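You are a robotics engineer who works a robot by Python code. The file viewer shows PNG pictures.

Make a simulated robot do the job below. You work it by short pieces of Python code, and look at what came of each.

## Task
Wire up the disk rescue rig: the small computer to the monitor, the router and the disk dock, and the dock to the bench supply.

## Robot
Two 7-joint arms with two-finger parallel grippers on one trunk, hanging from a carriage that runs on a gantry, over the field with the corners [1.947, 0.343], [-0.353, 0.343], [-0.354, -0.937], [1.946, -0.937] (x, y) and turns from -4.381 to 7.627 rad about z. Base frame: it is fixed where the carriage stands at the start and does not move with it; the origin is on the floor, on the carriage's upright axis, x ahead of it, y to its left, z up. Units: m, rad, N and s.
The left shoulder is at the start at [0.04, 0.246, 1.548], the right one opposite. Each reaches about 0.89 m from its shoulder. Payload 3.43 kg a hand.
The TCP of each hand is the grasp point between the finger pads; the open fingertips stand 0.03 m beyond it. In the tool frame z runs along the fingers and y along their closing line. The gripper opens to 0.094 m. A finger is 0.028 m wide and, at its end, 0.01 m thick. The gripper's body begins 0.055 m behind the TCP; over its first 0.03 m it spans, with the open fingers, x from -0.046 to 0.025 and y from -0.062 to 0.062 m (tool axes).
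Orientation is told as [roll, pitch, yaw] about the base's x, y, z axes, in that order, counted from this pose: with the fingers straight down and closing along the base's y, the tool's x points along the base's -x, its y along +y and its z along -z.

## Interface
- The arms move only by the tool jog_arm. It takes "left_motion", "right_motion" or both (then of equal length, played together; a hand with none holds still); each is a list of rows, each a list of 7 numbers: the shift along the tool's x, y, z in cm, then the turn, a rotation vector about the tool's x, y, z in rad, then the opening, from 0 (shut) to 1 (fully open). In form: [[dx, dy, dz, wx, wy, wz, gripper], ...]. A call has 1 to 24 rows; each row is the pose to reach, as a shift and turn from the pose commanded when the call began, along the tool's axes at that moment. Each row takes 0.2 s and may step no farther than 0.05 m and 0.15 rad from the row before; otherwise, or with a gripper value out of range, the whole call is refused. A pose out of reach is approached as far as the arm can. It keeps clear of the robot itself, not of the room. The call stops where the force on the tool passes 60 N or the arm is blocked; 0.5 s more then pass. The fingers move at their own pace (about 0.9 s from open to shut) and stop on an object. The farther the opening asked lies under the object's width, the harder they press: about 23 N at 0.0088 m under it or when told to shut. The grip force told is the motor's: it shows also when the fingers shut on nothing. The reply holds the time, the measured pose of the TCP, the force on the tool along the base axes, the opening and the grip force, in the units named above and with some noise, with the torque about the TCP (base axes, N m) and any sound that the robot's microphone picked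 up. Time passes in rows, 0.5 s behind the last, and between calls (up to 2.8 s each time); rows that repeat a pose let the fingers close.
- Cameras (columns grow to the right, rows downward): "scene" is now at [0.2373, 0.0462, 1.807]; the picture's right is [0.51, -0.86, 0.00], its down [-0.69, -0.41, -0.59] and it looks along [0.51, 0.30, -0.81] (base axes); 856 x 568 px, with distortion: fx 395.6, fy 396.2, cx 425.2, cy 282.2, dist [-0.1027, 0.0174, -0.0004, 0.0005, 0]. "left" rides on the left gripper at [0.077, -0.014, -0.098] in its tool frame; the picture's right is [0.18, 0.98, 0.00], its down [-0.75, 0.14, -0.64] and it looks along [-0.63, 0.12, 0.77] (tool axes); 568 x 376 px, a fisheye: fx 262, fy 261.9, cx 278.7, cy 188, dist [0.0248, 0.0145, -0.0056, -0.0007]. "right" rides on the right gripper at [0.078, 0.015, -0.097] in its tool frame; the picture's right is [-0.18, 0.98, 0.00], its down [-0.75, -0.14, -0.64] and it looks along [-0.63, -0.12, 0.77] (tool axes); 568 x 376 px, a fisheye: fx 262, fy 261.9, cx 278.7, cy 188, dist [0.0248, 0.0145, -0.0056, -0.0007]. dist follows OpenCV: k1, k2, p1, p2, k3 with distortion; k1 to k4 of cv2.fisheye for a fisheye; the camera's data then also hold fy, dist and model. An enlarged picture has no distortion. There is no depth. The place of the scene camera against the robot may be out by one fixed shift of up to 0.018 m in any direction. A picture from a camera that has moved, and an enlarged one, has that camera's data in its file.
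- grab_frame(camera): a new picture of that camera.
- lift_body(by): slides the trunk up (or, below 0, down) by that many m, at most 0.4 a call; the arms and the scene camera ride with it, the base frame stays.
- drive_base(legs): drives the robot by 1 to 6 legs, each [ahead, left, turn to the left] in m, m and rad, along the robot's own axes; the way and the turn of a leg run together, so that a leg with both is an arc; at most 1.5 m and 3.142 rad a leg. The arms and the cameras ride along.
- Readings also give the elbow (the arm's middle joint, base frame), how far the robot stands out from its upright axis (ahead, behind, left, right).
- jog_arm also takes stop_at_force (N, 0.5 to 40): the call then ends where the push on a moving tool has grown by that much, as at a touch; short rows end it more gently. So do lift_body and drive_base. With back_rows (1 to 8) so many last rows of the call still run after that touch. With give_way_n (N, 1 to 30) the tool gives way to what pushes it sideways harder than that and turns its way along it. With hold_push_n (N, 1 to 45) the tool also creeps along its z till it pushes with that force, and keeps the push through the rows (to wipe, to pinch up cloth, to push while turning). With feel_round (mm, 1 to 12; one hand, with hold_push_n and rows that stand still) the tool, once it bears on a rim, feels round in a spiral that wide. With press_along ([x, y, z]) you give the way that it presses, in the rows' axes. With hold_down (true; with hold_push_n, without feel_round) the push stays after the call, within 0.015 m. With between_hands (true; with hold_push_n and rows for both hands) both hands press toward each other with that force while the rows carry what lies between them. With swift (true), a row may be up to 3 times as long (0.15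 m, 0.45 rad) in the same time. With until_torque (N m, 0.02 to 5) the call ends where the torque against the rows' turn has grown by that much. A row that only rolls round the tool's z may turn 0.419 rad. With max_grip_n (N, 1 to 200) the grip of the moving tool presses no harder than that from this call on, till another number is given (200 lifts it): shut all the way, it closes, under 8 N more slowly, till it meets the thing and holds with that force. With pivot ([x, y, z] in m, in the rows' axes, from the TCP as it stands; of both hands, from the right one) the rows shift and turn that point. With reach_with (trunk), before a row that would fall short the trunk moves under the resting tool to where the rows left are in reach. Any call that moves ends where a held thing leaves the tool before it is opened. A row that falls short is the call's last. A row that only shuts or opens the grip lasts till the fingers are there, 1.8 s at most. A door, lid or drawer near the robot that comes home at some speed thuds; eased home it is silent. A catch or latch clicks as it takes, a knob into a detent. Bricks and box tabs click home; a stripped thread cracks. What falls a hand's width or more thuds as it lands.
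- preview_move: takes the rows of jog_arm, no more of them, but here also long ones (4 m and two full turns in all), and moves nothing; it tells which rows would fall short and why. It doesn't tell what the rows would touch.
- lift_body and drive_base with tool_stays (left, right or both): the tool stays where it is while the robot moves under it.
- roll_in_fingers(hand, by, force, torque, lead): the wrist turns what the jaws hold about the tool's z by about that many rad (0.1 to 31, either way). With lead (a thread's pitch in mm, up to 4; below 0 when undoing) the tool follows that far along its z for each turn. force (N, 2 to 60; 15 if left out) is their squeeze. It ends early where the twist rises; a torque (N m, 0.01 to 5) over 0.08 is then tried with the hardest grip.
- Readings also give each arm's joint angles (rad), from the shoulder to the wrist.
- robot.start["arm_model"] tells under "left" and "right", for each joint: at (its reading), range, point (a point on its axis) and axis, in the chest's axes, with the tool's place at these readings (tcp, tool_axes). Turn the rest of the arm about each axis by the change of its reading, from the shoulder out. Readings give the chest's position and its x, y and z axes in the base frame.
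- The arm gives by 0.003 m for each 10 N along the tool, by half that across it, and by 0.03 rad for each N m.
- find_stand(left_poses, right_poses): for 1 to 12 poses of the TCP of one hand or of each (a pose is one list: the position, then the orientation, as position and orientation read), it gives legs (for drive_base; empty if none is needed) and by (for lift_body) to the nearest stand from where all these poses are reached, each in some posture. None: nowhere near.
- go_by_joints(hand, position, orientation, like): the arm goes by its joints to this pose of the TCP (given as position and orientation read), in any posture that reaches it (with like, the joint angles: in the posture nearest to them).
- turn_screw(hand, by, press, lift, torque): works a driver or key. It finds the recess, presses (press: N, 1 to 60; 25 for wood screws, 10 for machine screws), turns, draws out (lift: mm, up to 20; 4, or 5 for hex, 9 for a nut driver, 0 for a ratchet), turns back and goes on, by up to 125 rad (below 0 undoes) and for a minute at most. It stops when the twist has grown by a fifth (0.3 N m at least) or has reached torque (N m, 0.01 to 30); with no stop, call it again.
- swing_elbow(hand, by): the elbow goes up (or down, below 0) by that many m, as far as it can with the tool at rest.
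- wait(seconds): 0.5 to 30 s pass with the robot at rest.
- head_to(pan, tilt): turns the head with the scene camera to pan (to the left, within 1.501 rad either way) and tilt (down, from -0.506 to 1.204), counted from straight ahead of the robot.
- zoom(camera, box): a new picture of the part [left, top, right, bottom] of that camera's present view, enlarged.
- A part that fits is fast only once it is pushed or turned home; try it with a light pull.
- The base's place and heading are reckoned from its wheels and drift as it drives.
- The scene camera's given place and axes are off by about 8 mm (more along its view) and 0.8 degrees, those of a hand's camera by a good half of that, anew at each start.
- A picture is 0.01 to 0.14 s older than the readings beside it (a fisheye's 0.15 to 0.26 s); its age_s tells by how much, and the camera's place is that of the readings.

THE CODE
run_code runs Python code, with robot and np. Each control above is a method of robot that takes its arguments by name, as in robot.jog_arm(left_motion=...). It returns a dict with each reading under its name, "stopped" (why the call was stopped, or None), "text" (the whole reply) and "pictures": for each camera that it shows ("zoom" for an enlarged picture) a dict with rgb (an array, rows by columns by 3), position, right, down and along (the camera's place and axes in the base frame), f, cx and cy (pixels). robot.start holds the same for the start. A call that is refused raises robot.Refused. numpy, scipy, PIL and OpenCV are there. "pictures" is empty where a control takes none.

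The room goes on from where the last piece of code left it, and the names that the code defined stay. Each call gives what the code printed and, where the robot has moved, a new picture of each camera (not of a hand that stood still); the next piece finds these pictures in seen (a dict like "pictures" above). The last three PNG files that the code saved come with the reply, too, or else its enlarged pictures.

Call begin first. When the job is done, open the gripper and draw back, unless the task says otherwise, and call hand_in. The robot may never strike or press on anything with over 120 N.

Request:
begin()

```text
The code runs in /workdir/runs/start0.
time_s: 0.0
left_position: [0.4452, 0.4887, 1.0974]
left_orientation: [-0.002, 0.0, 0.0]
left_contact_force: [0.2, 0.2, -0.2]
left_torque: [0.01, -0.01, -0.02]
left_width: 0.094
left_finger_force: 0.0
left_joint angles: [0.204, 0.143, 0.485, 1.574, 0.115, -1.824, -0.616]
left_elbow: [0.1375, 0.307, 1.2276]
right_position: [0.3871, 0.0524, 1.1069]
right_orientation: [0.003, 0.0, 0.0]
right_contact_force: [0.2, 0.0, 0.8]
right_torque: [0.01, 0.0, 0.0]
right_width: 0.0939
right_finger_force: 0.1
right_joint angles: [0.185, -0.12, -0.745, 1.639, 0.138, -1.859, 0.621]
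right_elbow: [0.1247, -0.1847, 1.2242]
trunk travel left (down, up): [-0.781, 0.0]
robot x, y, heading: [-0.0036, -0.0007, -0.001]
stands out: [0.498, 0.094, 0.55, 0.31]
chest position: [-0.0001, -0.0002, 1.548]
chest axes: [[1.0, 0.0, 0.0], [0.0, 1.0, 0.0], [0.0, 0.0, 1.0]]
head pan, tilt: [0.539, 0.939]
at 0 s; pictures: scene, right, left
```

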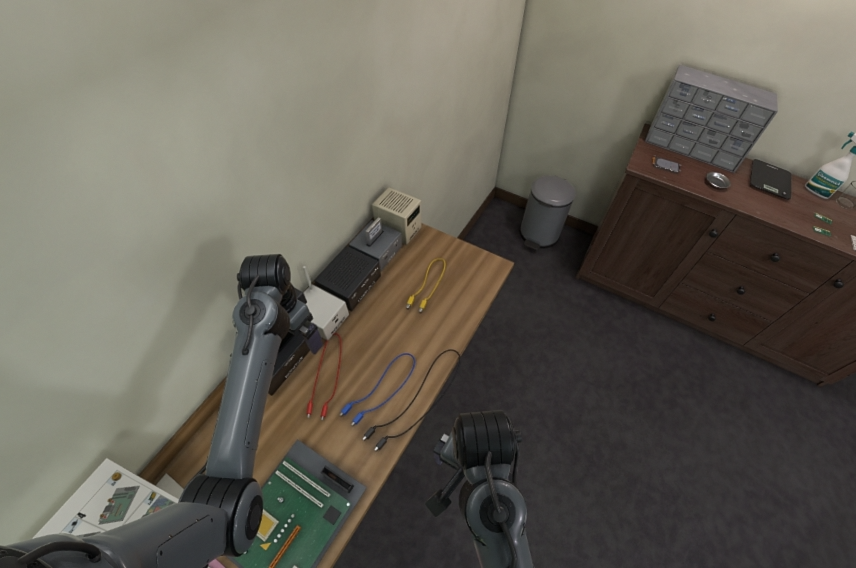

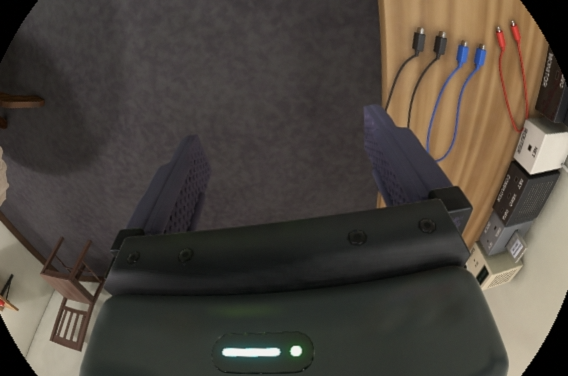

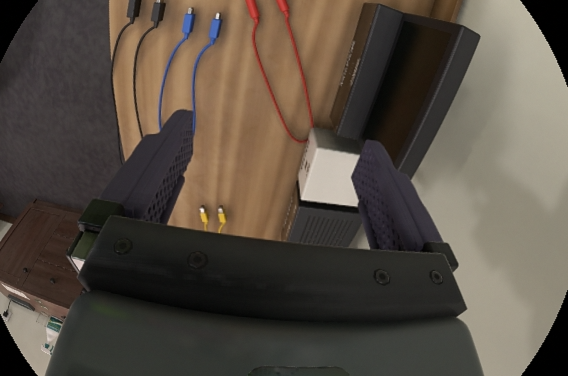

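```python
import numpy as np, cv2, json
from PIL import Image
print(robot.start.keys())
print(robot.start["arm_model"])
for k,v in robot.start["pictures"].items():
    print(k,{a:b for a,b in v.items() if a!='rgb'})
r=robot.zoom(camera="scene",box=[260,170,460,370])
r=robot.zoom(camera="scene",box=[280,310,480,470])
print(r["text"])
```

```text
dict_keys(['stopped', 'text', 'time_s', 'left_position', 'left_orientation', 'left_contact_force', 'left_torque', 'left_width', 'left_finger_force', 'left_joint angles', 'left_elbow', 'right_position', 'right_orientation', 'right_contact_force', 'right_torque', 'right_width', 'right_finger_force', 'right_joint angles', 'right_elbow', 'trunk travel left (down, up)', 'robot x, y, heading', 'stands out', 'chest position', 'chest axes', 'head pan, tilt', 'pictures', 'arm_model'])
{'left': {'at': [0.2049, 0.14347, 0.4852, 1.57446, 0.11572, -1.82422, -0.61575], 'range': [[-1.15192, 2.96706], [-0.40143, 2.56563], [-2.56563, 2.56563], [0.03491, 2.51327], [-1.46608, 1.46608], [-2.00713, 2.00713], [-3.00197, 3.00197]], 'point': [[0.04, 0.1732, 0.0], [0.04, 0.2462, 0.0], [0.0605, 0.2607, -0.0985], [0.1349, 0.3091, -0.3206], [0.3824, 0.4441, -0.2804], [0.4441, 0.4878, -0.2608], [0.4441, 0.4878, -0.3158]], 'axis': [[0.0, -1.0, 0.0], [0.9791, 0.0, 0.2035], [-0.2014, -0.1431, 0.969], [0.4824, -0.8755, -0.029], [-0.2046, -0.1448, 0.9681], [0.5776, -0.8163, 0.0], [0.0, 0.0, 1.0]], 'slides': [False, False, False, False, False, False, False], 'tcp': [0.4441, 0.4878, -0.4508], 'tool_axes': [[-1.0, -0.0001, 0.0], [-0.0001, 1.0, 0.0], [0.0, 0.0, -1.0]]}, 'right': {'at': [0.1857, -0.1199, -0.74543, 1.63904, 0.13736, -1.85912, 0.62064], 'range': [[-1.15192, 2.96706], [-0.40143, 2.56563], [-2.56563, 2.56563], [0.03491, 2.51327], [-1.46608, 1.46608], [-2.00713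, 2.00713], [-3.00197, 3.00197]], 'point': [[0.04, -0.1732, 0.0], [0.04, -0.2462, 0.0], [0.0586, -0.234, -0.0992], [0.1242, -0.1846, -0.3238], [0.3276, 0.0084, -0.2741], [0.3886, 0.052, -0.2519], [0.3886, 0.052, -0.3069]], 'axis': [[0.0, -1.0, 0.0], [-0.9828, 0.0, -0.1847], [0.1834, 0.1196, -0.9757], [0.6829, -0.7295, 0.0389], [0.2312, 0.1653, -0.9588], [0.5816, -0.8135, 0.0], [-0.0001, -0.0001, -1.0]], 'slides': [False, False, False, False, False, False, False], 'tcp': [0.3886, 0.052, -0.4419], 'tool_axes': [[-1.0, -0.0001, 0.0001], [-0.0001, 1.0, -0.0001], [-0.0001, -0.0001, -1.0]]}}
scene {'position': array([0.2373, 0.0462, 1.807 ]), 'right': array([ 0.5129, -0.8584,  0.    ]), 'down': array([-0.6932, -0.4142, -0.5899]), 'along': array([ 0.5064,  0.3026, -0.8075]), 'f': 395.6, 'cx': 425.2, 'cy': 282.2, 'fy': 396.2, 'dist': array([-0.1027,  0.0174, -0.0004,  0.0005,  0.    ]), 'model': 'radial', 'age_s': 0.023}
right {'position': array([0.3106, 0.0661, 1.2028]), 'right': array([ 0.1843,  0.9828, -0.0013]), 'down': array([ 0.7542, -0.1406,  0.6415]), 'along': array([ 0.6304, -0.1192, -0.7671]), 'f': 262.0, 'cx': 278.7, 'cy': 188.0, 'fy': 261.9, 'dist': array([ 0.0248,  0.0145, -0.0056, -0.0007]), 'model': 'fisheye', 'age_s': 0.219}
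left {'position': array([0.3677, 0.474 , 1.1935]), 'right': array([-1.846e-01,  9.828e-01,  5.000e-04]), 'down': array([0.7536, 0.1412, 0.642 ]), 'along': array([ 0.6309,  0.1188, -0.7667]), 'f': 262.0, 'cx': 278.7, 'cy': 188.0, 'fy': 261.9, 'dist': array([ 0.0248,  0.0145, -0.0056, -0.0007]), 'model': 'fisheye', 'age_s': 0.23}
3.40 times; it has an f, cx and cy of its own
at 0 s; pictures: 002_zoom.png, 003_zoom.png
```

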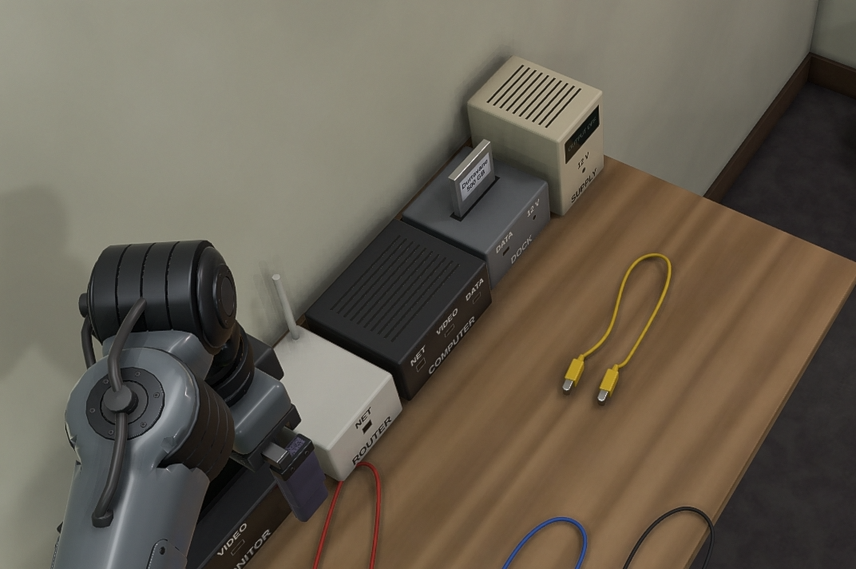

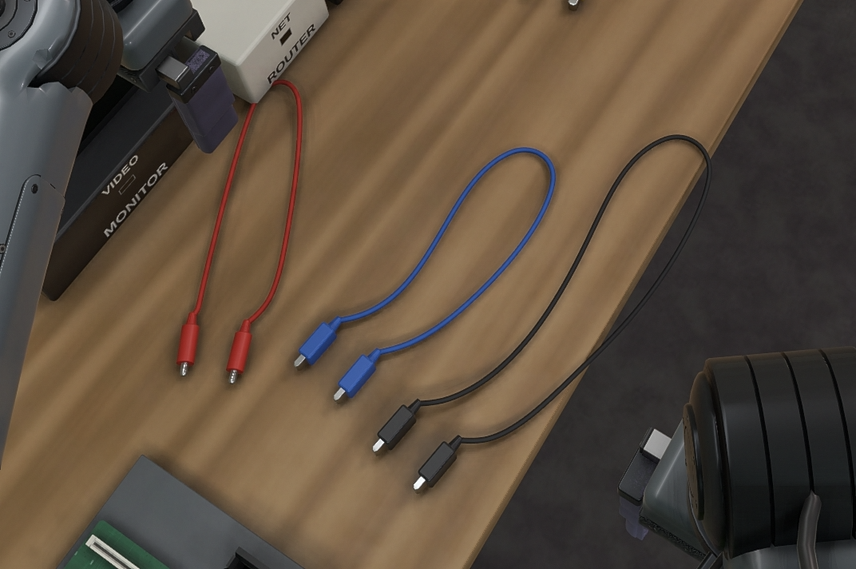

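```python
lib = r'''
import numpy as np, cv2, json, pickle
from PIL import Image
from scipy.spatial.transform import Rotation as Rot
R0=np.diag([-1.,1.,-1.])
def o2R(o): return Rot.from_euler('xyz',o).as_matrix()@R0
def R2o(R): return Rot.from_matrix(R@R0.T).as_euler('xyz')
def camR(p): return np.array([p['right'],p['down'],p['along']]).T
def ray(p,u,v):
    fx=p['f']; fy=p.get('fy',fx)
    K=np.array([[fx,0,p['cx']],[0,fy,p['cy']],[0,0,1.]])
    pt=np.array([[[u,v]]],float)
    m=p.get('model',None)
    if m=='fisheye': x,y=cv2.fisheye.undistortPoints(pt,K,np.array(p['dist'],float))[0,0]
    elif m=='radial': x,y=cv2.undistortPointsIter(pt,K,np.array(p['dist'],float),None,None,(3,100,1e-9))[0,0]
    else: x,y=(u-p['cx'])/fx,(v-p['cy'])/fy
    d=camR(p)@np.array([x,y,1.]); return np.array(p['position'],float),d/np.linalg.norm(d)
def proj(p,X):
    X=np.atleast_2d(np.array(X,float))
    c=(X-p['position'])@np.linalg.inv(camR(p)).T
    fx=p['f']; fy=p.get('fy',fx)
    K=np.array([[fx,0,p['cx']],[0,fy,p['cy']],[0,0,1.]])
    m=p.get('model',None)
    if m=='fisheye': uv=cv2.fisheye.projectPoints(c.reshape(-1,1,3),np.zeros(3),np.zeros(3),K,np.array(p['dist'],float))[0].reshape(-1,2)
    elif m=='radial': uv=cv2.projectPoints(c.reshape(-1,1,3),np.zeros(3),np.zeros(3),K,np.array(p['dist'],float))[0].reshape(-1,2)
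    else: uv=np.c_[c[:,0]/c[:,2]*fx+p['cx'],c[:,1]/c[:,2]*fy+p['cy']]
    return uv
def hit(p,u,v,val,ax=2):
    o,d=ray(p,u,v); return o+d*(val-o[ax])/d[ax]
def tri(*obs):
    A=np.zeros((3,3));b=np.zeros(3);rs=[]
    for p,u,v in obs:
        o,d=ray(p,u,v);M=np.eye(3)-np.outer(d,d);A+=M;b+=M@o;rs.append((o,M))
    X=np.linalg.solve(A,b)
    return X,[round(float(np.linalg.norm(M@(X-o))),4) for o,M in rs]
np.set_printoptions(precision=4,suppress=True,linewidth=150)
'''
open('lib.py','w').write(lib); exec(lib)
S0=robot.start['pictures']
z1=robot.zoom(camera="scene",box=[295,385,405,460])['pictures']['zoom']
z2=robot.zoom(camera="left",box=[110,0,310,100])['pictures']['zoom']
z3=robot.zoom(camera="right",box=[400,0,540,90])['pictures']['zoom']
print({a:b for a,b in z1.items() if a!='rgb'},z1['rgb'].shape)
print(tri((S0['scene'],309,417),(S0['right'],513,21)))
print(tri((S0['scene'],323,419),(S0['right'],498,27)))
print(tri((S0['scene'],365,439),(S0['right'],443,31)))
print(tri((S0['scene'],355,425),(S0['right'],465,41),(S0['left'],191,8)))
print(tri((S0['scene'],408,308),(S0['left'],221,207)))
```

```text
{'position': array([0.2373, 0.0462, 1.807 ]), 'right': array([ 0.5129, -0.8584,  0.    ]), 'down': array([-0.6932, -0.4142, -0.5899]), 'along': array([ 0.5064,  0.3026, -0.8075]), 'f': 2803.8, 'cx': 977.3, 'cy': -733.1, 'age_s': 0.023} (569, 856, 3)
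(array([0.3436, 0.4501, 0.8241]), [0.0018, 0.0018])
(array([0.3581, 0.4178, 0.8214]), [0.0024, 0.0024])
(array([0.3696, 0.2954, 0.8374]), [0.0041, 0.0041])
(array([0.3892, 0.3522, 0.8078]), [0.0084, 0.0065, 0.003])
(array([0.7638, 0.4222, 0.798 ]), [0.0035, 0.0035])
at 0 s; pictures: 004_zoom.png, 005_zoom.png, 006_zoom.png
```

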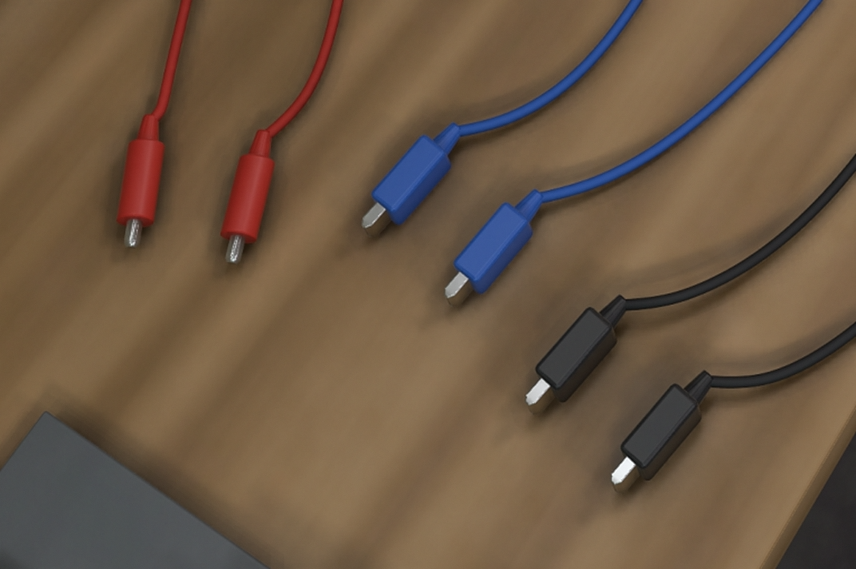

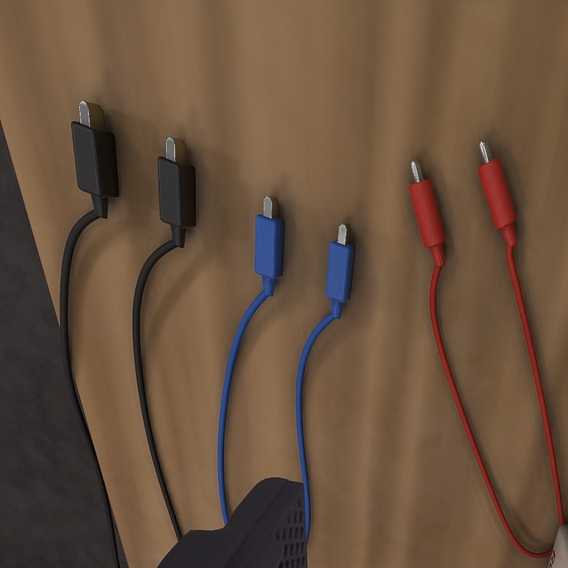

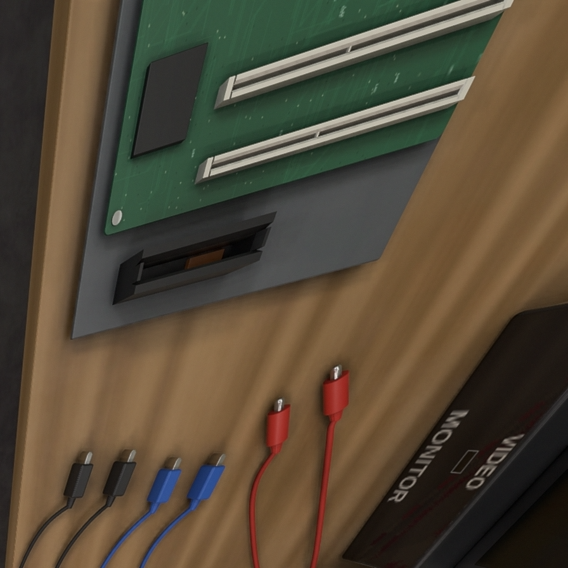

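```python
ims=[]
for pan,tilt in [(1.45,0.8),(0,0.5),(-1.3,0.6)]:
    r=robot.head_to(pan=pan,tilt=tilt)
    p=r['pictures'].get('scene') or robot.grab_frame(camera='scene')['pictures']['scene']
    Image.fromarray(p['rgb']).save(f'look{len(ims)}.png'); ims.append(p)
print(r['text'])
r=robot.head_to(pan=0.539,tilt=0.939)
```

```text
time_s: 5.5
left_position: [0.4452, 0.4887, 1.0974]
left_orientation: [-0.002, 0.0, 0.0]
left_contact_force: [0.0, 0.4, 0.1]
left_torque: [-0.04, -0.01, -0.01]
left_width: 0.094
left_finger_force: 0.0
left_joint angles: [0.204, 0.143, 0.485, 1.574, 0.115, -1.824, -0.616]
left_elbow: [0.1375, 0.307, 1.2276]
right_position: [0.3871, 0.0524, 1.1069]
right_orientation: [0.003, 0.0, 0.0]
right_contact_force: [-0.3, 1.0, -0.2]
right_torque: [0.0, 0.01, -0.02]
right_width: 0.0939
right_finger_force: 0.1
right_joint angles: [0.185, -0.12, -0.745, 1.639, 0.138, -1.859, 0.621]
right_elbow: [0.1247, -0.1847, 1.2242]
trunk travel left (down, up): [-0.781, 0.0]
robot x, y, heading: [-0.0036, -0.0007, -0.001]
stands out: [0.498, 0.094, 0.55, 0.31]
chest position: [-0.0001, -0.0002, 1.548]
chest axes: [[1.0, 0.0, 0.0], [0.0, 1.0, 0.0], [0.0, 0.0, 1.0]]
head pan, tilt: [-1.299, 0.599]
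at 8 s; pictures: scene, look0.png, look1.png, look2.png
```

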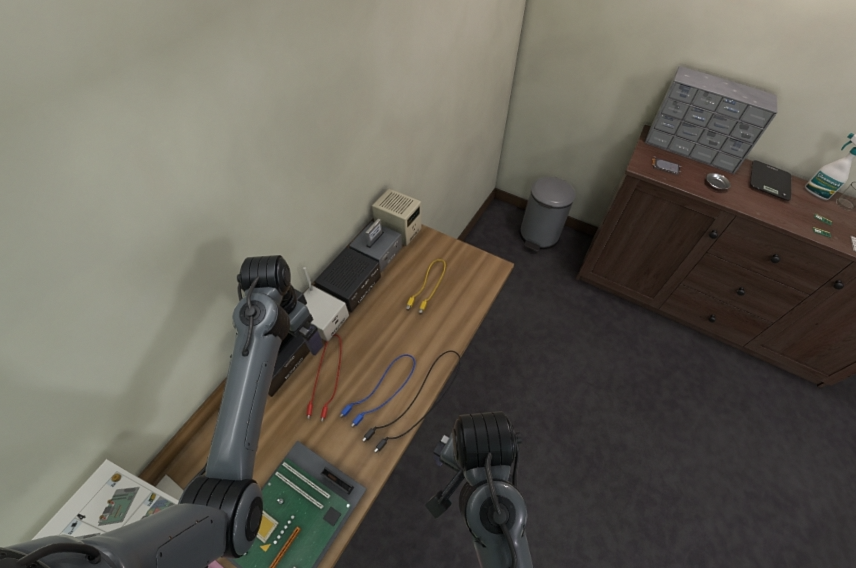

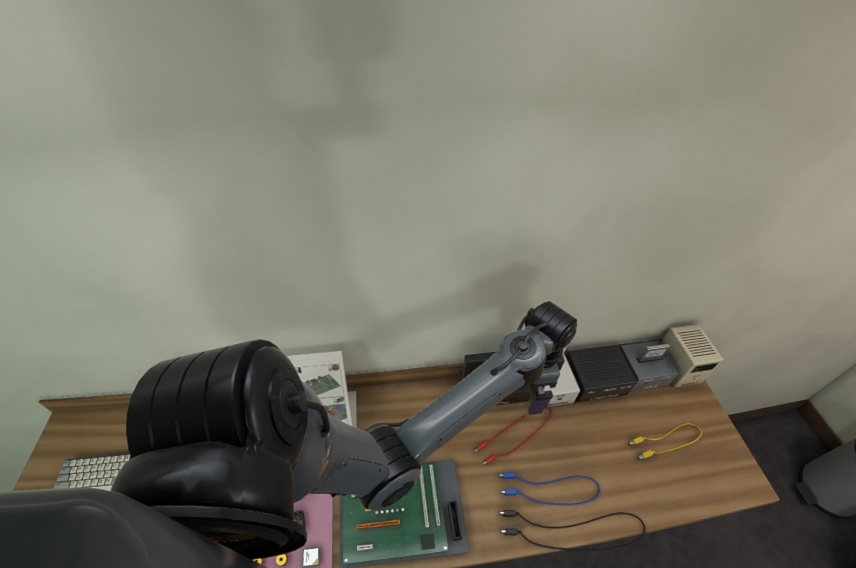

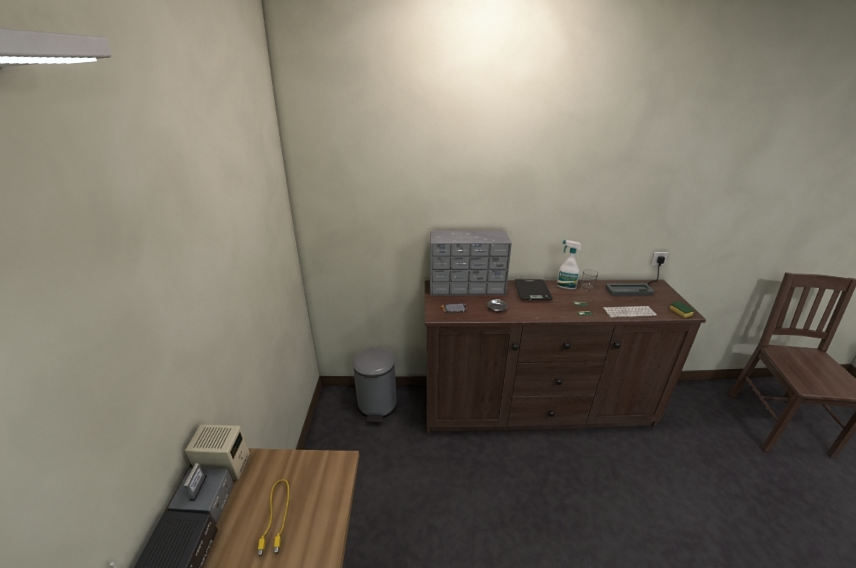

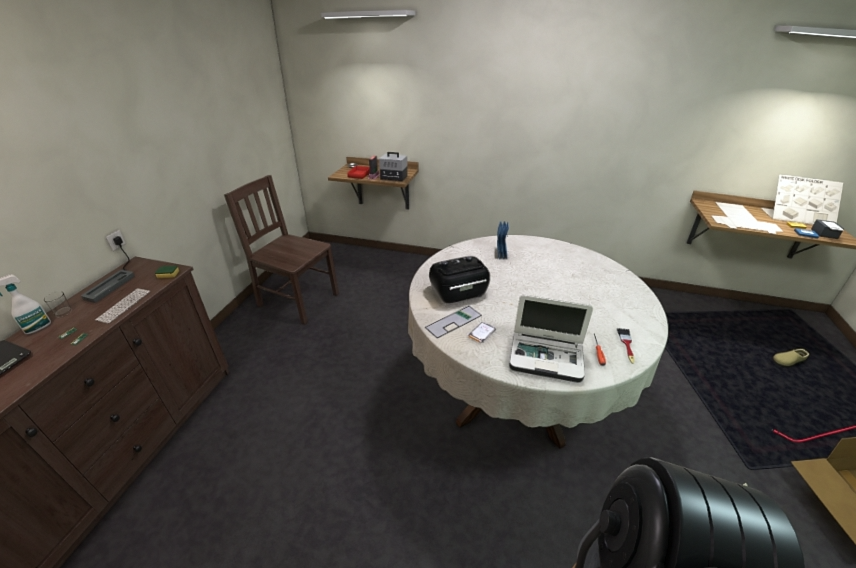

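```python
r=robot.drive_base(legs=[[0,-0.15,0],[0.68,0,0],[0,0,np.pi/2]])
print(r['text'])
r=robot.head_to(pan=0,tilt=1.0)
print(r['text'])
```

```text
time_s: 16.2
left_position: [0.2029, 0.3058, 1.0985]
left_orientation: [0.0, 0.0, 1.548]
left_contact_force: [0.4, 0.5, -0.7]
left_torque: [0.0, 0.03, -0.04]
left_width: 0.094
left_finger_force: 0.0
left_joint angles: [0.206, 0.143, 0.485, 1.574, 0.115, -1.824, -0.616]
left_elbow: [0.3759, -0.0059, 1.2259]
right_position: [0.6375, 0.2408, 1.1057]
right_orientation: [-0.001, 0.0, 1.549]
right_contact_force: [-0.7, 0.3, 0.0]
right_torque: [-0.03, 0.01, 0.0]
right_width: 0.0939
right_finger_force: 0.3
right_joint angles: [0.187, -0.12, -0.745, 1.639, 0.138, -1.859, 0.621]
right_elbow: [0.8691, -0.0292, 1.2223]
trunk travel left (down, up): [-0.781, 0.0]
robot x, y, heading: [0.6812, -0.1501, 1.548]
stands out: [0.498, 0.094, 0.55, 0.31]
chest position: [0.6819, -0.1492, 1.5484]
chest axes: [[0.0222, 0.9998, 0.0001], [-0.9998, 0.0222, -0.0001], [-0.0001, -0.0001, 1.0]]
head pan, tilt: [0.539, 0.937]
time_s: 17.5
left_position: [0.2026, 0.3056, 1.0985]
left_orientation: [0.0, 0.0, 1.548]
left_contact_force: [0.1, -0.5, 0.8]
left_torque: [0.0, 0.0, 0.02]
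left_width: 0.094
left_finger_force: 0.1
left_joint angles: [0.204, 0.143, 0.485, 1.574, 0.115, -1.824, -0.616]
left_elbow: [0.3759, -0.0059, 1.2259]
right_position: [0.6372, 0.2407, 1.1058]
right_orientation: [-0.001, 0.0, 1.549]
right_contact_force: [0.4, -0.6, -0.2]
right_torque: [-0.01, 0.01, -0.01]
right_width: 0.0939
right_finger_force: 0.0
right_joint angles: [0.185, -0.12, -0.745, 1.639, 0.138, -1.859, 0.621]
right_elbow: [0.8693, -0.0291, 1.2197]
trunk travel left (down, up): [-0.781, 0.0]
robot x, y, heading: [0.6812, -0.1501, 1.548]
stands out: [0.498, 0.094, 0.55, 0.31]
chest position: [0.6818, -0.1492, 1.5484]
chest axes: [[0.0221, 0.9998, 0.0], [-0.9998, 0.0221, 0.0], [0.0, 0.0, 1.0]]
head pan, tilt: [0.0, 1.002]
at 18 s; pictures: scene, right, left
```

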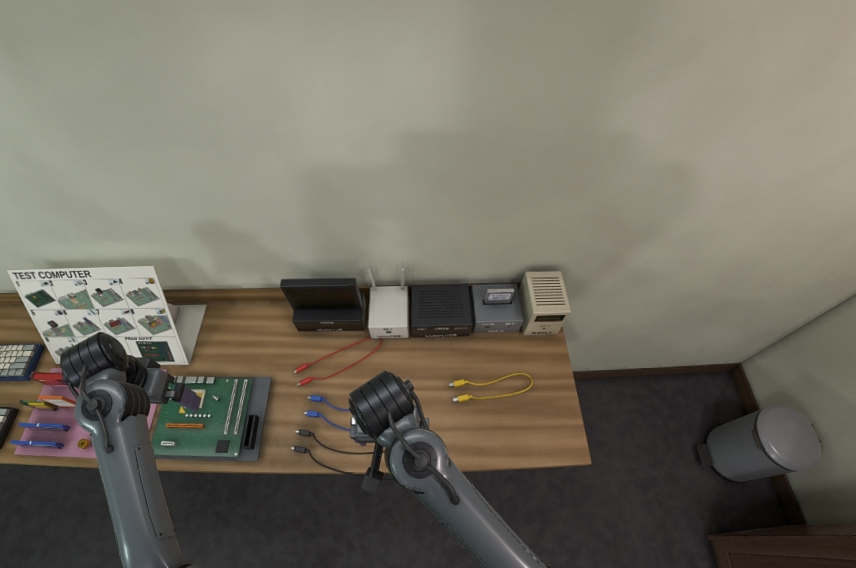

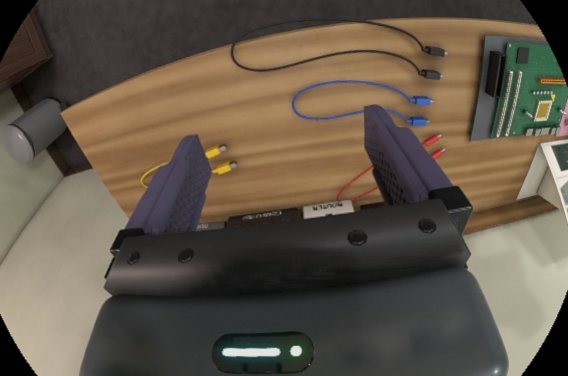

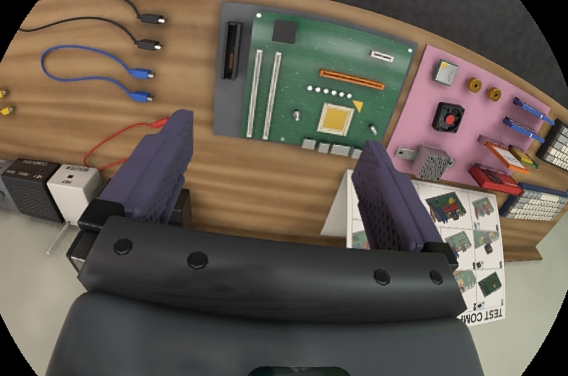

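```python
S1=dict(seen)
print({a:b for a,b in S1['scene'].items() if a!='rgb'})
za=robot.zoom(camera="scene",box=[280,255,430,355])['pictures']['zoom']
zb=robot.zoom(camera="scene",box=[420,255,570,355])['pictures']['zoom']
zc=robot.zoom(camera="right",box=[190,130,260,190])['pictures']['zoom']
```

```text
{'position': array([0.6865, 0.0963, 1.8017]), 'right': array([ 0.9998, -0.0215,  0.    ]), 'down': array([-0.0181, -0.8419, -0.5393]), 'along': array([ 0.0116,  0.5392, -0.8421]), 'f': 395.6, 'cx': 425.2, 'cy': 282.2, 'fy': 396.2, 'dist': array([-0.1027,  0.0174, -0.0004,  0.0005,  0.    ]), 'model': 'radial', 'age_s': 0.035}
at 18 s; pictures: 018_zoom.png, 019_zoom.png, 020_zoom.png
```

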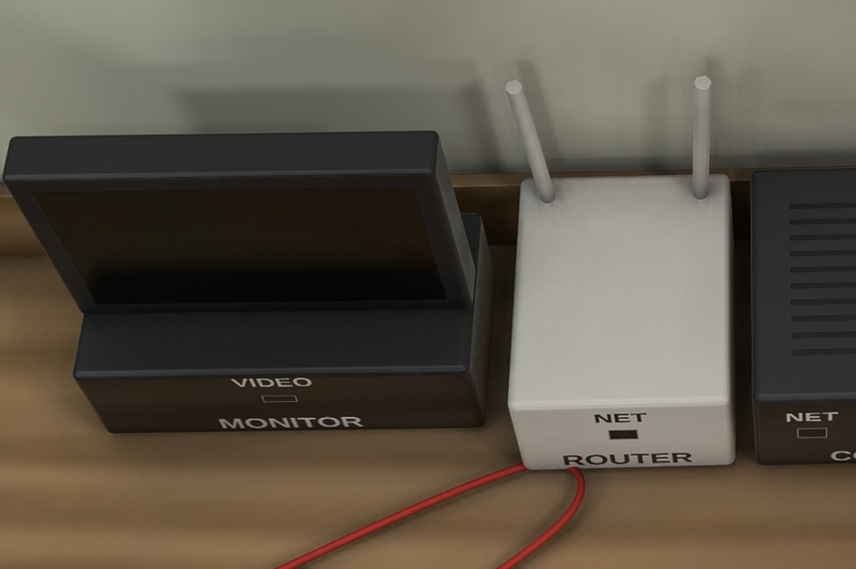

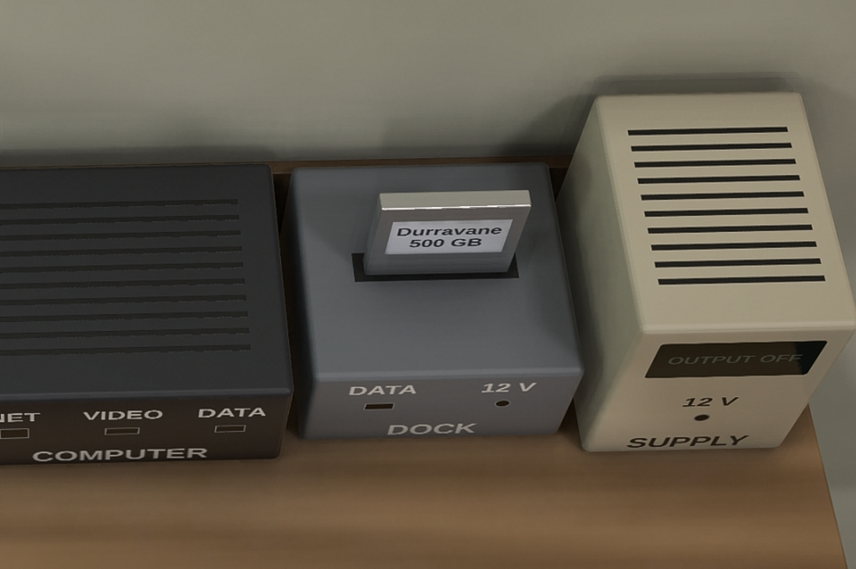

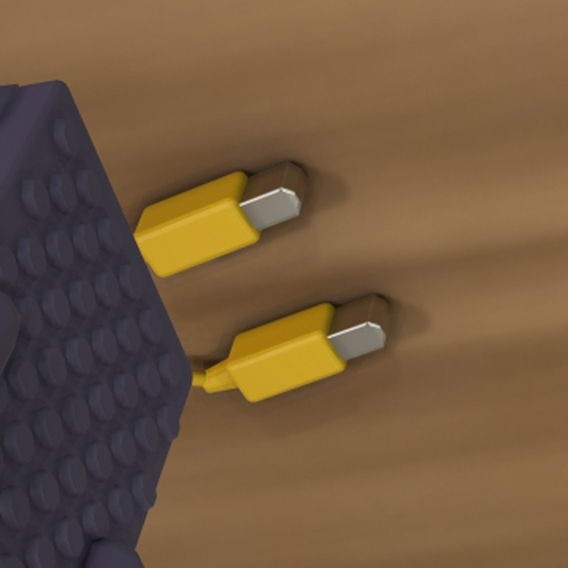

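```python
lib2=r'''
ST={}
def upd(r):
    global ST
    if 'left_position' in r: ST=r
    return r
def pose(h): return np.array(ST[h+'_position'],float),o2R(ST[h+'_orientation'])
def brief(r,h=None):
    for hh in ([h] if h else ['left','right']):
        print(hh,'p',r[hh+'_position'],'o',r[hh+'_orientation'],'F',r[hh+'_contact_force'],'T',r[hh+'_torque'],'w',r[hh+'_width'],'gf',r[hh+'_finger_force'])
    extra=[l for l in r['text'].split('\n') if not l.startswith(('left_','right_','time_s','trunk travel','robot x','stands out','chest ','head pan'))]
    print(' t',r['time_s'],'stopped:',r['stopped'],extra)
GR={'left':1.0,'right':1.0}
def rows_to(h,wps,step=0.04,rstep=0.12,grip=None):
    p0,Ra=pose(h); rows=[]; pp,Rp=p0,Ra
    g=GR[h] if grip is None else grip
    for p,R in wps:
        p=pp if p is None else np.array(p,float); R=Rp if R is None else R
        w=Rot.from_matrix(Rp.T@R).as_rotvec()
        n=max(1,int(np.ceil(max(np.linalg.norm(p-pp)/step,np.linalg.norm(w)/rstep))))
        for i in range(1,n+1):
            pi=pp+(p-pp)*i/n; Ri=Rp@Rot.from_rotvec(w*i/n).as_matrix()
            rows.append((pi,Ri))
        pp,Rp=p,R
    return rows,g
def rel(p0,Ra,rows,g):
    return [[*(float(x) for x in Ra.T@(p-p0)*100),*(float(x) for x in Rot.from_matrix(Ra.T@R).as_rotvec()),float(g)] for p,R in rows]
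def path(h,wps,step=0.04,rstep=0.12,grip=None,hold=0,quiet=False,**kw):
    rows,g=rows_to(h,wps,step,rstep,grip); GR[h]=g
    rows+= [rows[-1]]*hold
    p0,Ra=pose(h)
    while rows:
        ch,rows=rows[:24],rows[24:]
        r=upd(robot.jog_arm(**{h+'_motion':rel(p0,Ra,ch,g)},**kw))
        if r['stopped']: break
        p0,Ra=ch[-1]
        if np.linalg.norm(pose(h)[0]-p0)>0.01: print('SHORT',pose(h)[0],p0); break
    if not quiet: brief(r,h)
    return r
def move(h,p=None,R=None,**kw): return path(h,[(p,R)],**kw)
def preview(h,wps,**kw):
    rows,g=rows_to(h,wps,**kw); p0,Ra=pose(h)
    k=max(1,int(np.ceil(len(rows)/24))); rr=rows[::-1][::k][::-1]
    r=robot.preview_move(**{h+'_motion':rel(p0,Ra,rr,g)}); print(r['text']); return r
def grip(h,g,n=1,quiet=False,**kw):
    GR[h]=g
    r=upd(robot.jog_arm(**{h+'_motion':[[0,0,0,0,0,0,float(g)]]*n},**kw))
    if not quiet: brief(r,h)
    return r
def Rx(a): return Rot.from_rotvec([a,0,0]).as_matrix()
def Ry(a): return Rot.from_rotvec([0,a,0]).as_matrix()
def Rz(a): return Rot.from_rotvec([0,0,a]).as_matrix()
def Rt(yaw,tilt=0):
    # fingers down, tilted by `tilt` toward the heading `yaw` (camera behind/below)
    return Rz(yaw)@Ry(-tilt)@R0
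def grab(c): return robot.grab_frame(camera=c)['pictures'][c]
def zoomat(c,X,half=30,p=None):
    p=p or grab(c); u,v=proj(p,X)[0]; H,W=p['rgb'].shape[:2]
    hw=half*1.5 if c=='scene' else half
    u=min(max(u,hw),W-hw); v=min(max(v,half),H-half)
    return robot.zoom(camera=c,box=[int(round(u-hw)),int(round(v-half)),int(round(u+hw)),int(round(v+half))])['pictures']['zoom']
def save(p,name,scale=1):
    im=Image.fromarray(p['rgb'] if isinstance(p,dict) else p)
    if scale!=1: im=im.resize((int(im.width*scale),int(im.height*scale)),Image.BICUBIC)
    im.save(name)
D=np.pi/180
'''
open('lib2.py','w').write(lib2); exec(lib2)
upd(robot.wait(seconds=0.5))
print(tri((S1['scene'],295,371),(S1['right'],444,151)))
print(tri((S1['scene'],591,463),(S1['right'],62,112)))
print(tri((S1['scene'],291,448),(S1['right'],448,53),(S1['left'],167,20)))
print(tri((S1['scene'],304,413),(S1['right'],433,101),(S1['left'],155,76)))
for nm,p,u,v in [('monBL',za,110,432),('monBR',za,485,426),('routBL',za,525,468),('routBR',za,734,463),('compBL',za,757,463),('compBR',zb,280,458),('dockBL',zb,303,438),('dockBR',zb,558,433),('supBL',zb,585,451),('supBR',zb,779,447)]:
    print(nm,hit(p,u,v,0.80))
```

```text
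(array([0.3492, 0.4589, 0.8111]), [0.0018, 0.0018])
(array([1.0943, 0.2138, 0.7813]), [0.0029, 0.0029])
(array([0.3679, 0.2641, 0.8162]), [0.0011, 0.0026, 0.0023])
(array([0.3886, 0.3498, 0.8125]), [0.0009, 0.0031, 0.0036])
monBL [0.3397 0.5812 0.8   ]
monBR [0.526  0.5805 0.8   ]
routBL [0.5471 0.5573 0.8   ]
routBR [0.65   0.5578 0.8   ]
compBL [0.6614 0.5575 0.8   ]
compBR [0.8198 0.5571 0.8   ]
dockBL [0.8321 0.5676 0.8   ]
dockBR [0.959  0.5676 0.8   ]
supBL [0.9709 0.5576 0.8   ]
supBR [1.0672 0.5577 0.8   ]
at 18 s; pictures: scene
```

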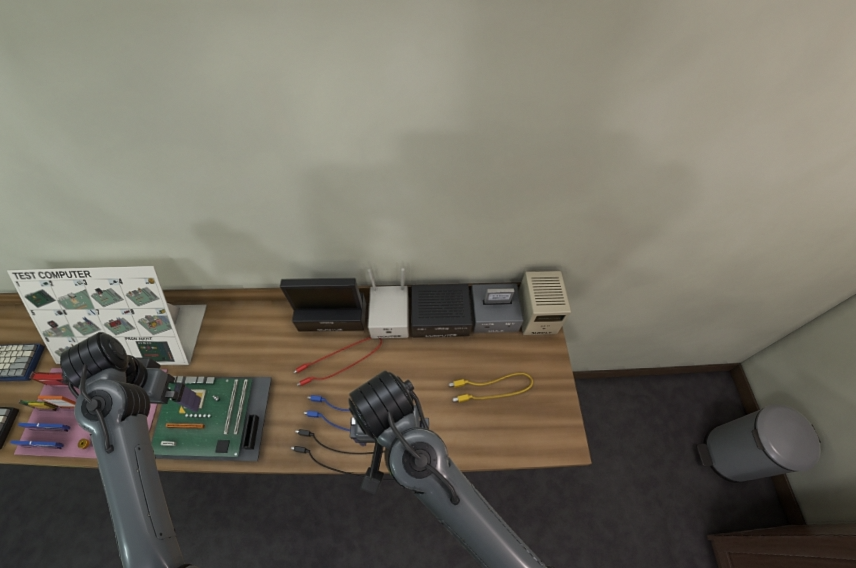

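```python
preview('right',[([0.74,0.42,0.92],Rt(90*D,25*D))])
r=move('right',[0.74,0.42,0.92],Rt(90*D,25*D))
A1=grab('right')
zA1=zoomat('right',[0.74,0.557,0.84],half=70,p=A1)
zA2=zoomat('right',[0.78,0.42,0.81],half=50,p=A1)
```

```text
every row is in reach
right p [0.742, 0.4183, 0.9205] o [0.006, -0.436, 1.567] F [-0.4, -0.4, -0.6] T [0.03, 0.02, 0.02] w 0.0939 gf 0.1
 t 19.9 stopped: None ["right joints allow a turn about the tool's z of: [0.698, -5.76]"]
at 20 s; pictures: scene, right, 026_zoom.png, 027_zoom.png
```

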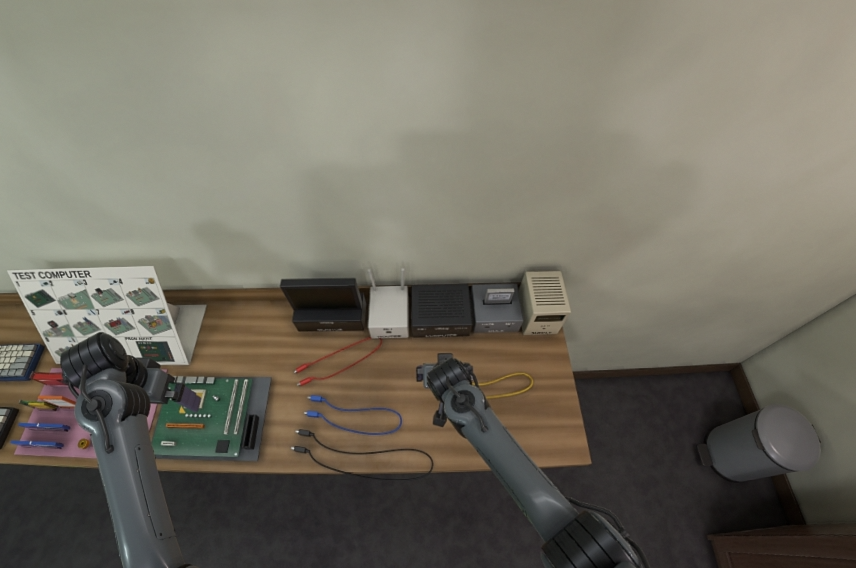

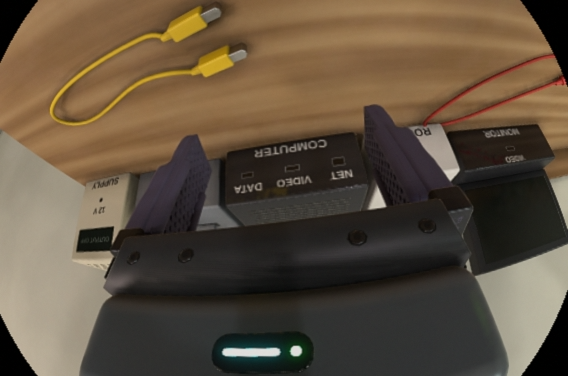

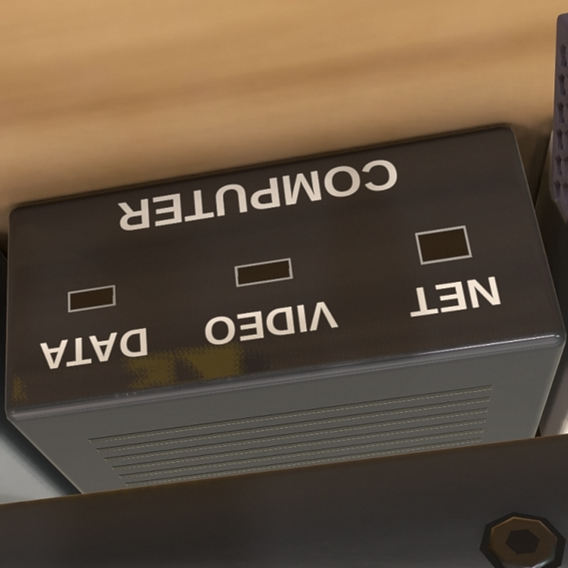

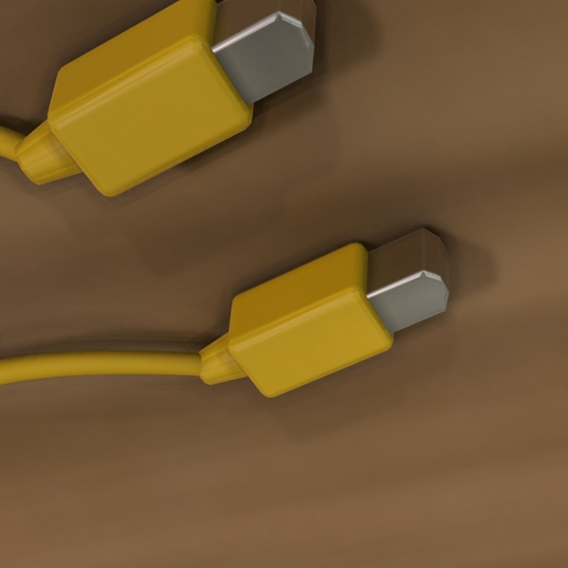

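```python
r=move('right',[0.78,0.47,0.93],Rt(90*D,0*D))
A2=grab('right')
zA3=zoomat('right',[0.775,0.405,0.81],half=55,p=A2)
zA4=zoomat('right',[0.74,0.557,0.84],half=70,p=A2)
print(ST['right_joint angles'])
```

```text
SHORT [0.764  0.4488 0.9278] [0.78 0.47 0.93]
right p [0.764, 0.4488, 0.9278] o [-0.002, -0.189, 1.57] F [-0.4, -0.1, 0.8] T [0.01, -0.02, 0.0] w 0.0939 gf 0.0
 t 21.1 stopped: None ['right hand out of reach, approached as far as the arm can: row 3 (row 3: the arm is stretched; short by 0.013 m and 0.087 rad)', "right joints allow a turn about the tool's z of: [2.793, -3.491]"]
[0.791, -0.229, -0.309, 0.175, 0.003, -0.812, 0.36]
at 21 s; pictures: scene, right, 031_zoom.png, 032_zoom.png
```

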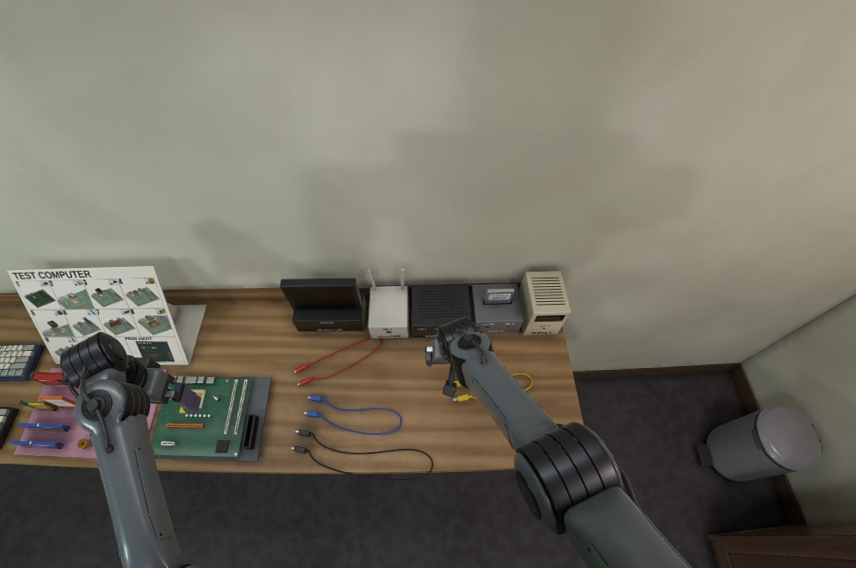

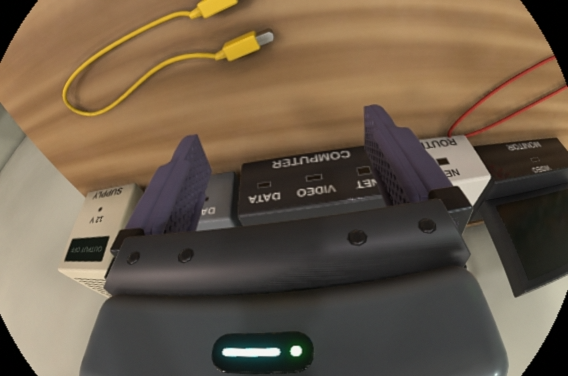

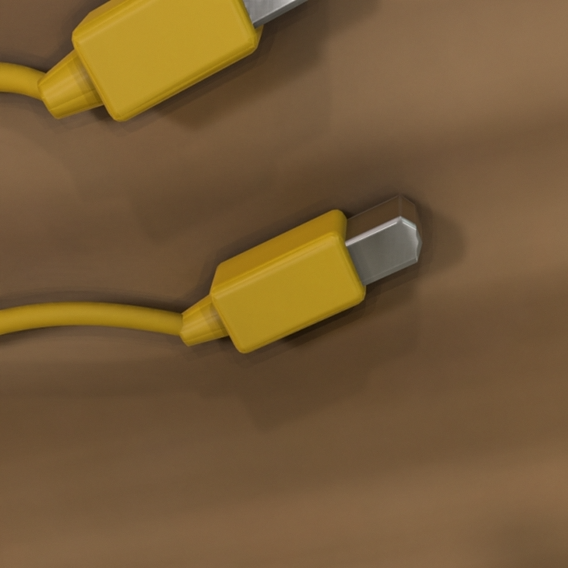

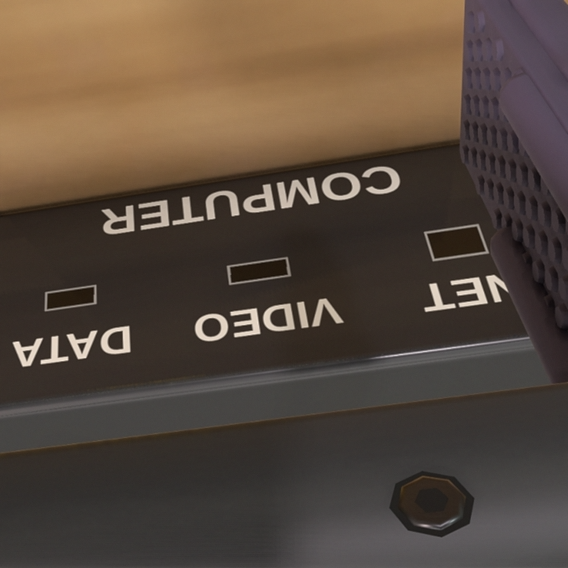

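```python
for nm,a,b in [('NET',(443.5,244.5),(456,243)),('VIDEO',(263,272),(258.5,270.5)),('DATA',(91.5,298),(70.5,298))]:
    print(nm,tri((zA1,*a),(zA4,*b)))
for nm,a,b in [('body top front near',(357,288),(339,240)),('body top front far',(393,343),(366,297)),('body top rear near',(229,344),(211,292)),('body top rear far',(268,398),(242,353)),('body bot front near',(363,243),(341,209)),
 ('metal top near root',(367,296),(346,244)),('metal top far root',(393,332),(365,284)),('metal top near tip',(425,271),(401,217)),('metal bot near tip',(425,228),(403,194))]:
    print(nm,tri((zA2,*a),(zA3,*b)))
for c in [(416,233),(467,226),(471,256),(420,263)]: print(hit(zA1,*c,0.557,1))
for c in [(235,266),(290,258),(291,278),(236,286)]: print(hit(zA1,*c,0.557,1))
for c in [(68,291),(114,285),(115,305),(68,311)]: print(hit(zA1,*c,0.557,1))
print(hit(zA1,263,156,0.557,1),hit(zA1,263,378,0.557,1))
```

```text
NET (array([0.6916, 0.5551, 0.8351]), [0.0006, 0.0006])
VIDEO (array([0.7428, 0.5551, 0.8348]), [0.0003, 0.0003])
DATA (array([0.7942, 0.5569, 0.8336]), [0.0002, 0.0002])
body top front near (array([0.7708, 0.4148, 0.8103]), [0.0002, 0.0002])
body top front far (array([0.768 , 0.4242, 0.8123]), [0.0001, 0.0001])
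body top rear near (array([0.7952, 0.4182, 0.8121]), [0.0005, 0.0005])
body top rear far (array([0.7933, 0.4293, 0.8126]), [0.0003, 0.0003])
body bot front near (array([0.7696, 0.4127, 0.8022]), [0.0003, 0.0003])
metal top near root (array([0.7693, 0.4152, 0.8123]), [0.0, 0.0])
metal top far root (array([0.7674, 0.4221, 0.8125]), [0.0001, 0.0001])
metal top near tip (array([0.7588, 0.4128, 0.8128]), [0.0, 0.0])
metal bot near tip (array([0.7583, 0.4122, 0.8031]), [0.0001, 0.0001])
[0.6987 0.557  0.8287]
[0.6844 0.557  0.829 ]
[0.6852 0.557  0.8387]
[0.6992 0.557  0.8384]
[0.751  0.557  0.8303]
[0.735  0.557  0.8304]
[0.7355 0.557  0.837 ]
[0.7513 0.557  0.8368]
[0.8011 0.557  0.83  ]
[0.7871 0.557  0.8304]
[0.7871 0.557  0.837 ]
[0.8012 0.557  0.8366]
[0.7391 0.557  0.7937] [0.7466 0.557  0.8665]
at 21 s; pictures: none, as the robot has not moved
```

```python
r=path('right',[([0.78,0.38,1.0],Rt(90*D,10*D)),([0.87,0.17,1.12],Rt(90*D))])
r=move('left',[0.47,0.17,1.12],Rt(90*D))
r=upd(robot.drive_base(legs=[[0.19,0,0.022]])); brief(r)
r=upd(robot.lift_body(by=-0.12)); 
r=upd(robot.head_to(pan=0,tilt=1.2)); print(r['text'])
```

```text
SHORT [0.8522 0.2088 1.0975] [0.87 0.17 1.12]
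right p [0.8522, 0.2088, 1.0975] o [-0.001, -0.039, 1.576] F [0.1, 0.1, 0.3] T [-0.01, 0.0, 0.03] w 0.0939 gf 0.0
 t 23.7 stopped: None ["right hand out of reach, approached as far as the arm can: row 9 (row 9: the arm would meet the robot's body; short by 0.011 m and 0.0 rad)", "right joints allow a turn about the tool's z of: [3.316, 0.0]"]
SHORT [0.2529 0.2804 1.1029] [0.47 0.17 1.12]
left p [0.2529, 0.2804, 1.1029] o [0.002, -0.001, 1.55] F [0.7, 0.7, -0.8] T [0.0, -0.02, 0.01] w 0.094 gf 0.1
 t 25.2 stopped: None ["left hand out of reach, approached as far as the arm can: row 2 (row 2: the arm would meet the robot's body; short by 0.018 m and 0.0 rad)", "left joints allow a turn about the tool's z of: [3.142, 0.0]"]
left p [0.2437, 0.4578, 1.1029] o [0.0, 0.0, 1.574] F [0.1, 0.6, 0.5] T [0.03, -0.01, 0.01] w 0.094 gf 0.0
right p [0.8448, 0.4019, 1.0977] o [-0.002, -0.035, 1.601] F [0.4, 0.0, -0.7] T [0.0, 0.01, 0.04] w 0.0939 gf 0.1
 t 26.9 stopped: None []
time_s: 30.1
left_position: [0.2443, 0.4592, 0.9833]
left_orientation: [0.0, 0.0, 1.574]
left_contact_force: [0.6, 0.9, 0.1]
left_torque: [0.01, 0.0, 0.0]
left_width: 0.094
left_finger_force: 0.1
left_joint angles: [0.073, 0.192, 0.248, 1.731, 0.548, -1.895, -0.789]
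left_elbow: [0.3631, 0.1349, 1.1017]
right_position: [0.8451, 0.4029, 0.9776]
right_orientation: [-0.002, -0.035, 1.601]
right_contact_force: [0.9, -0.1, 1.0]
right_torque: [-0.02, 0.02, -0.02]
right_width: 0.0939
right_finger_force: 0.2
right_joint angles: [-0.166, 0.065, -0.269, 2.049, 0.024, -1.838, 0.225]
right_elbow: [0.9415, 0.0567, 1.091]
trunk travel left (down, up): [-0.661, 0.12]
robot x, y, heading: [0.6838, 0.0385, 1.572]
stands out: [0.474, 0.094, 0.498, 0.321]
chest position: [0.6825, 0.0418, 1.43]
chest axes: [[-0.0041, 1.0, 0.0], [-1.0, -0.0041, 0.0], [0.0, 0.0, 1.0]]
head pan, tilt: [0.0, 1.199]
at 30 s; pictures: scene, right, left
```

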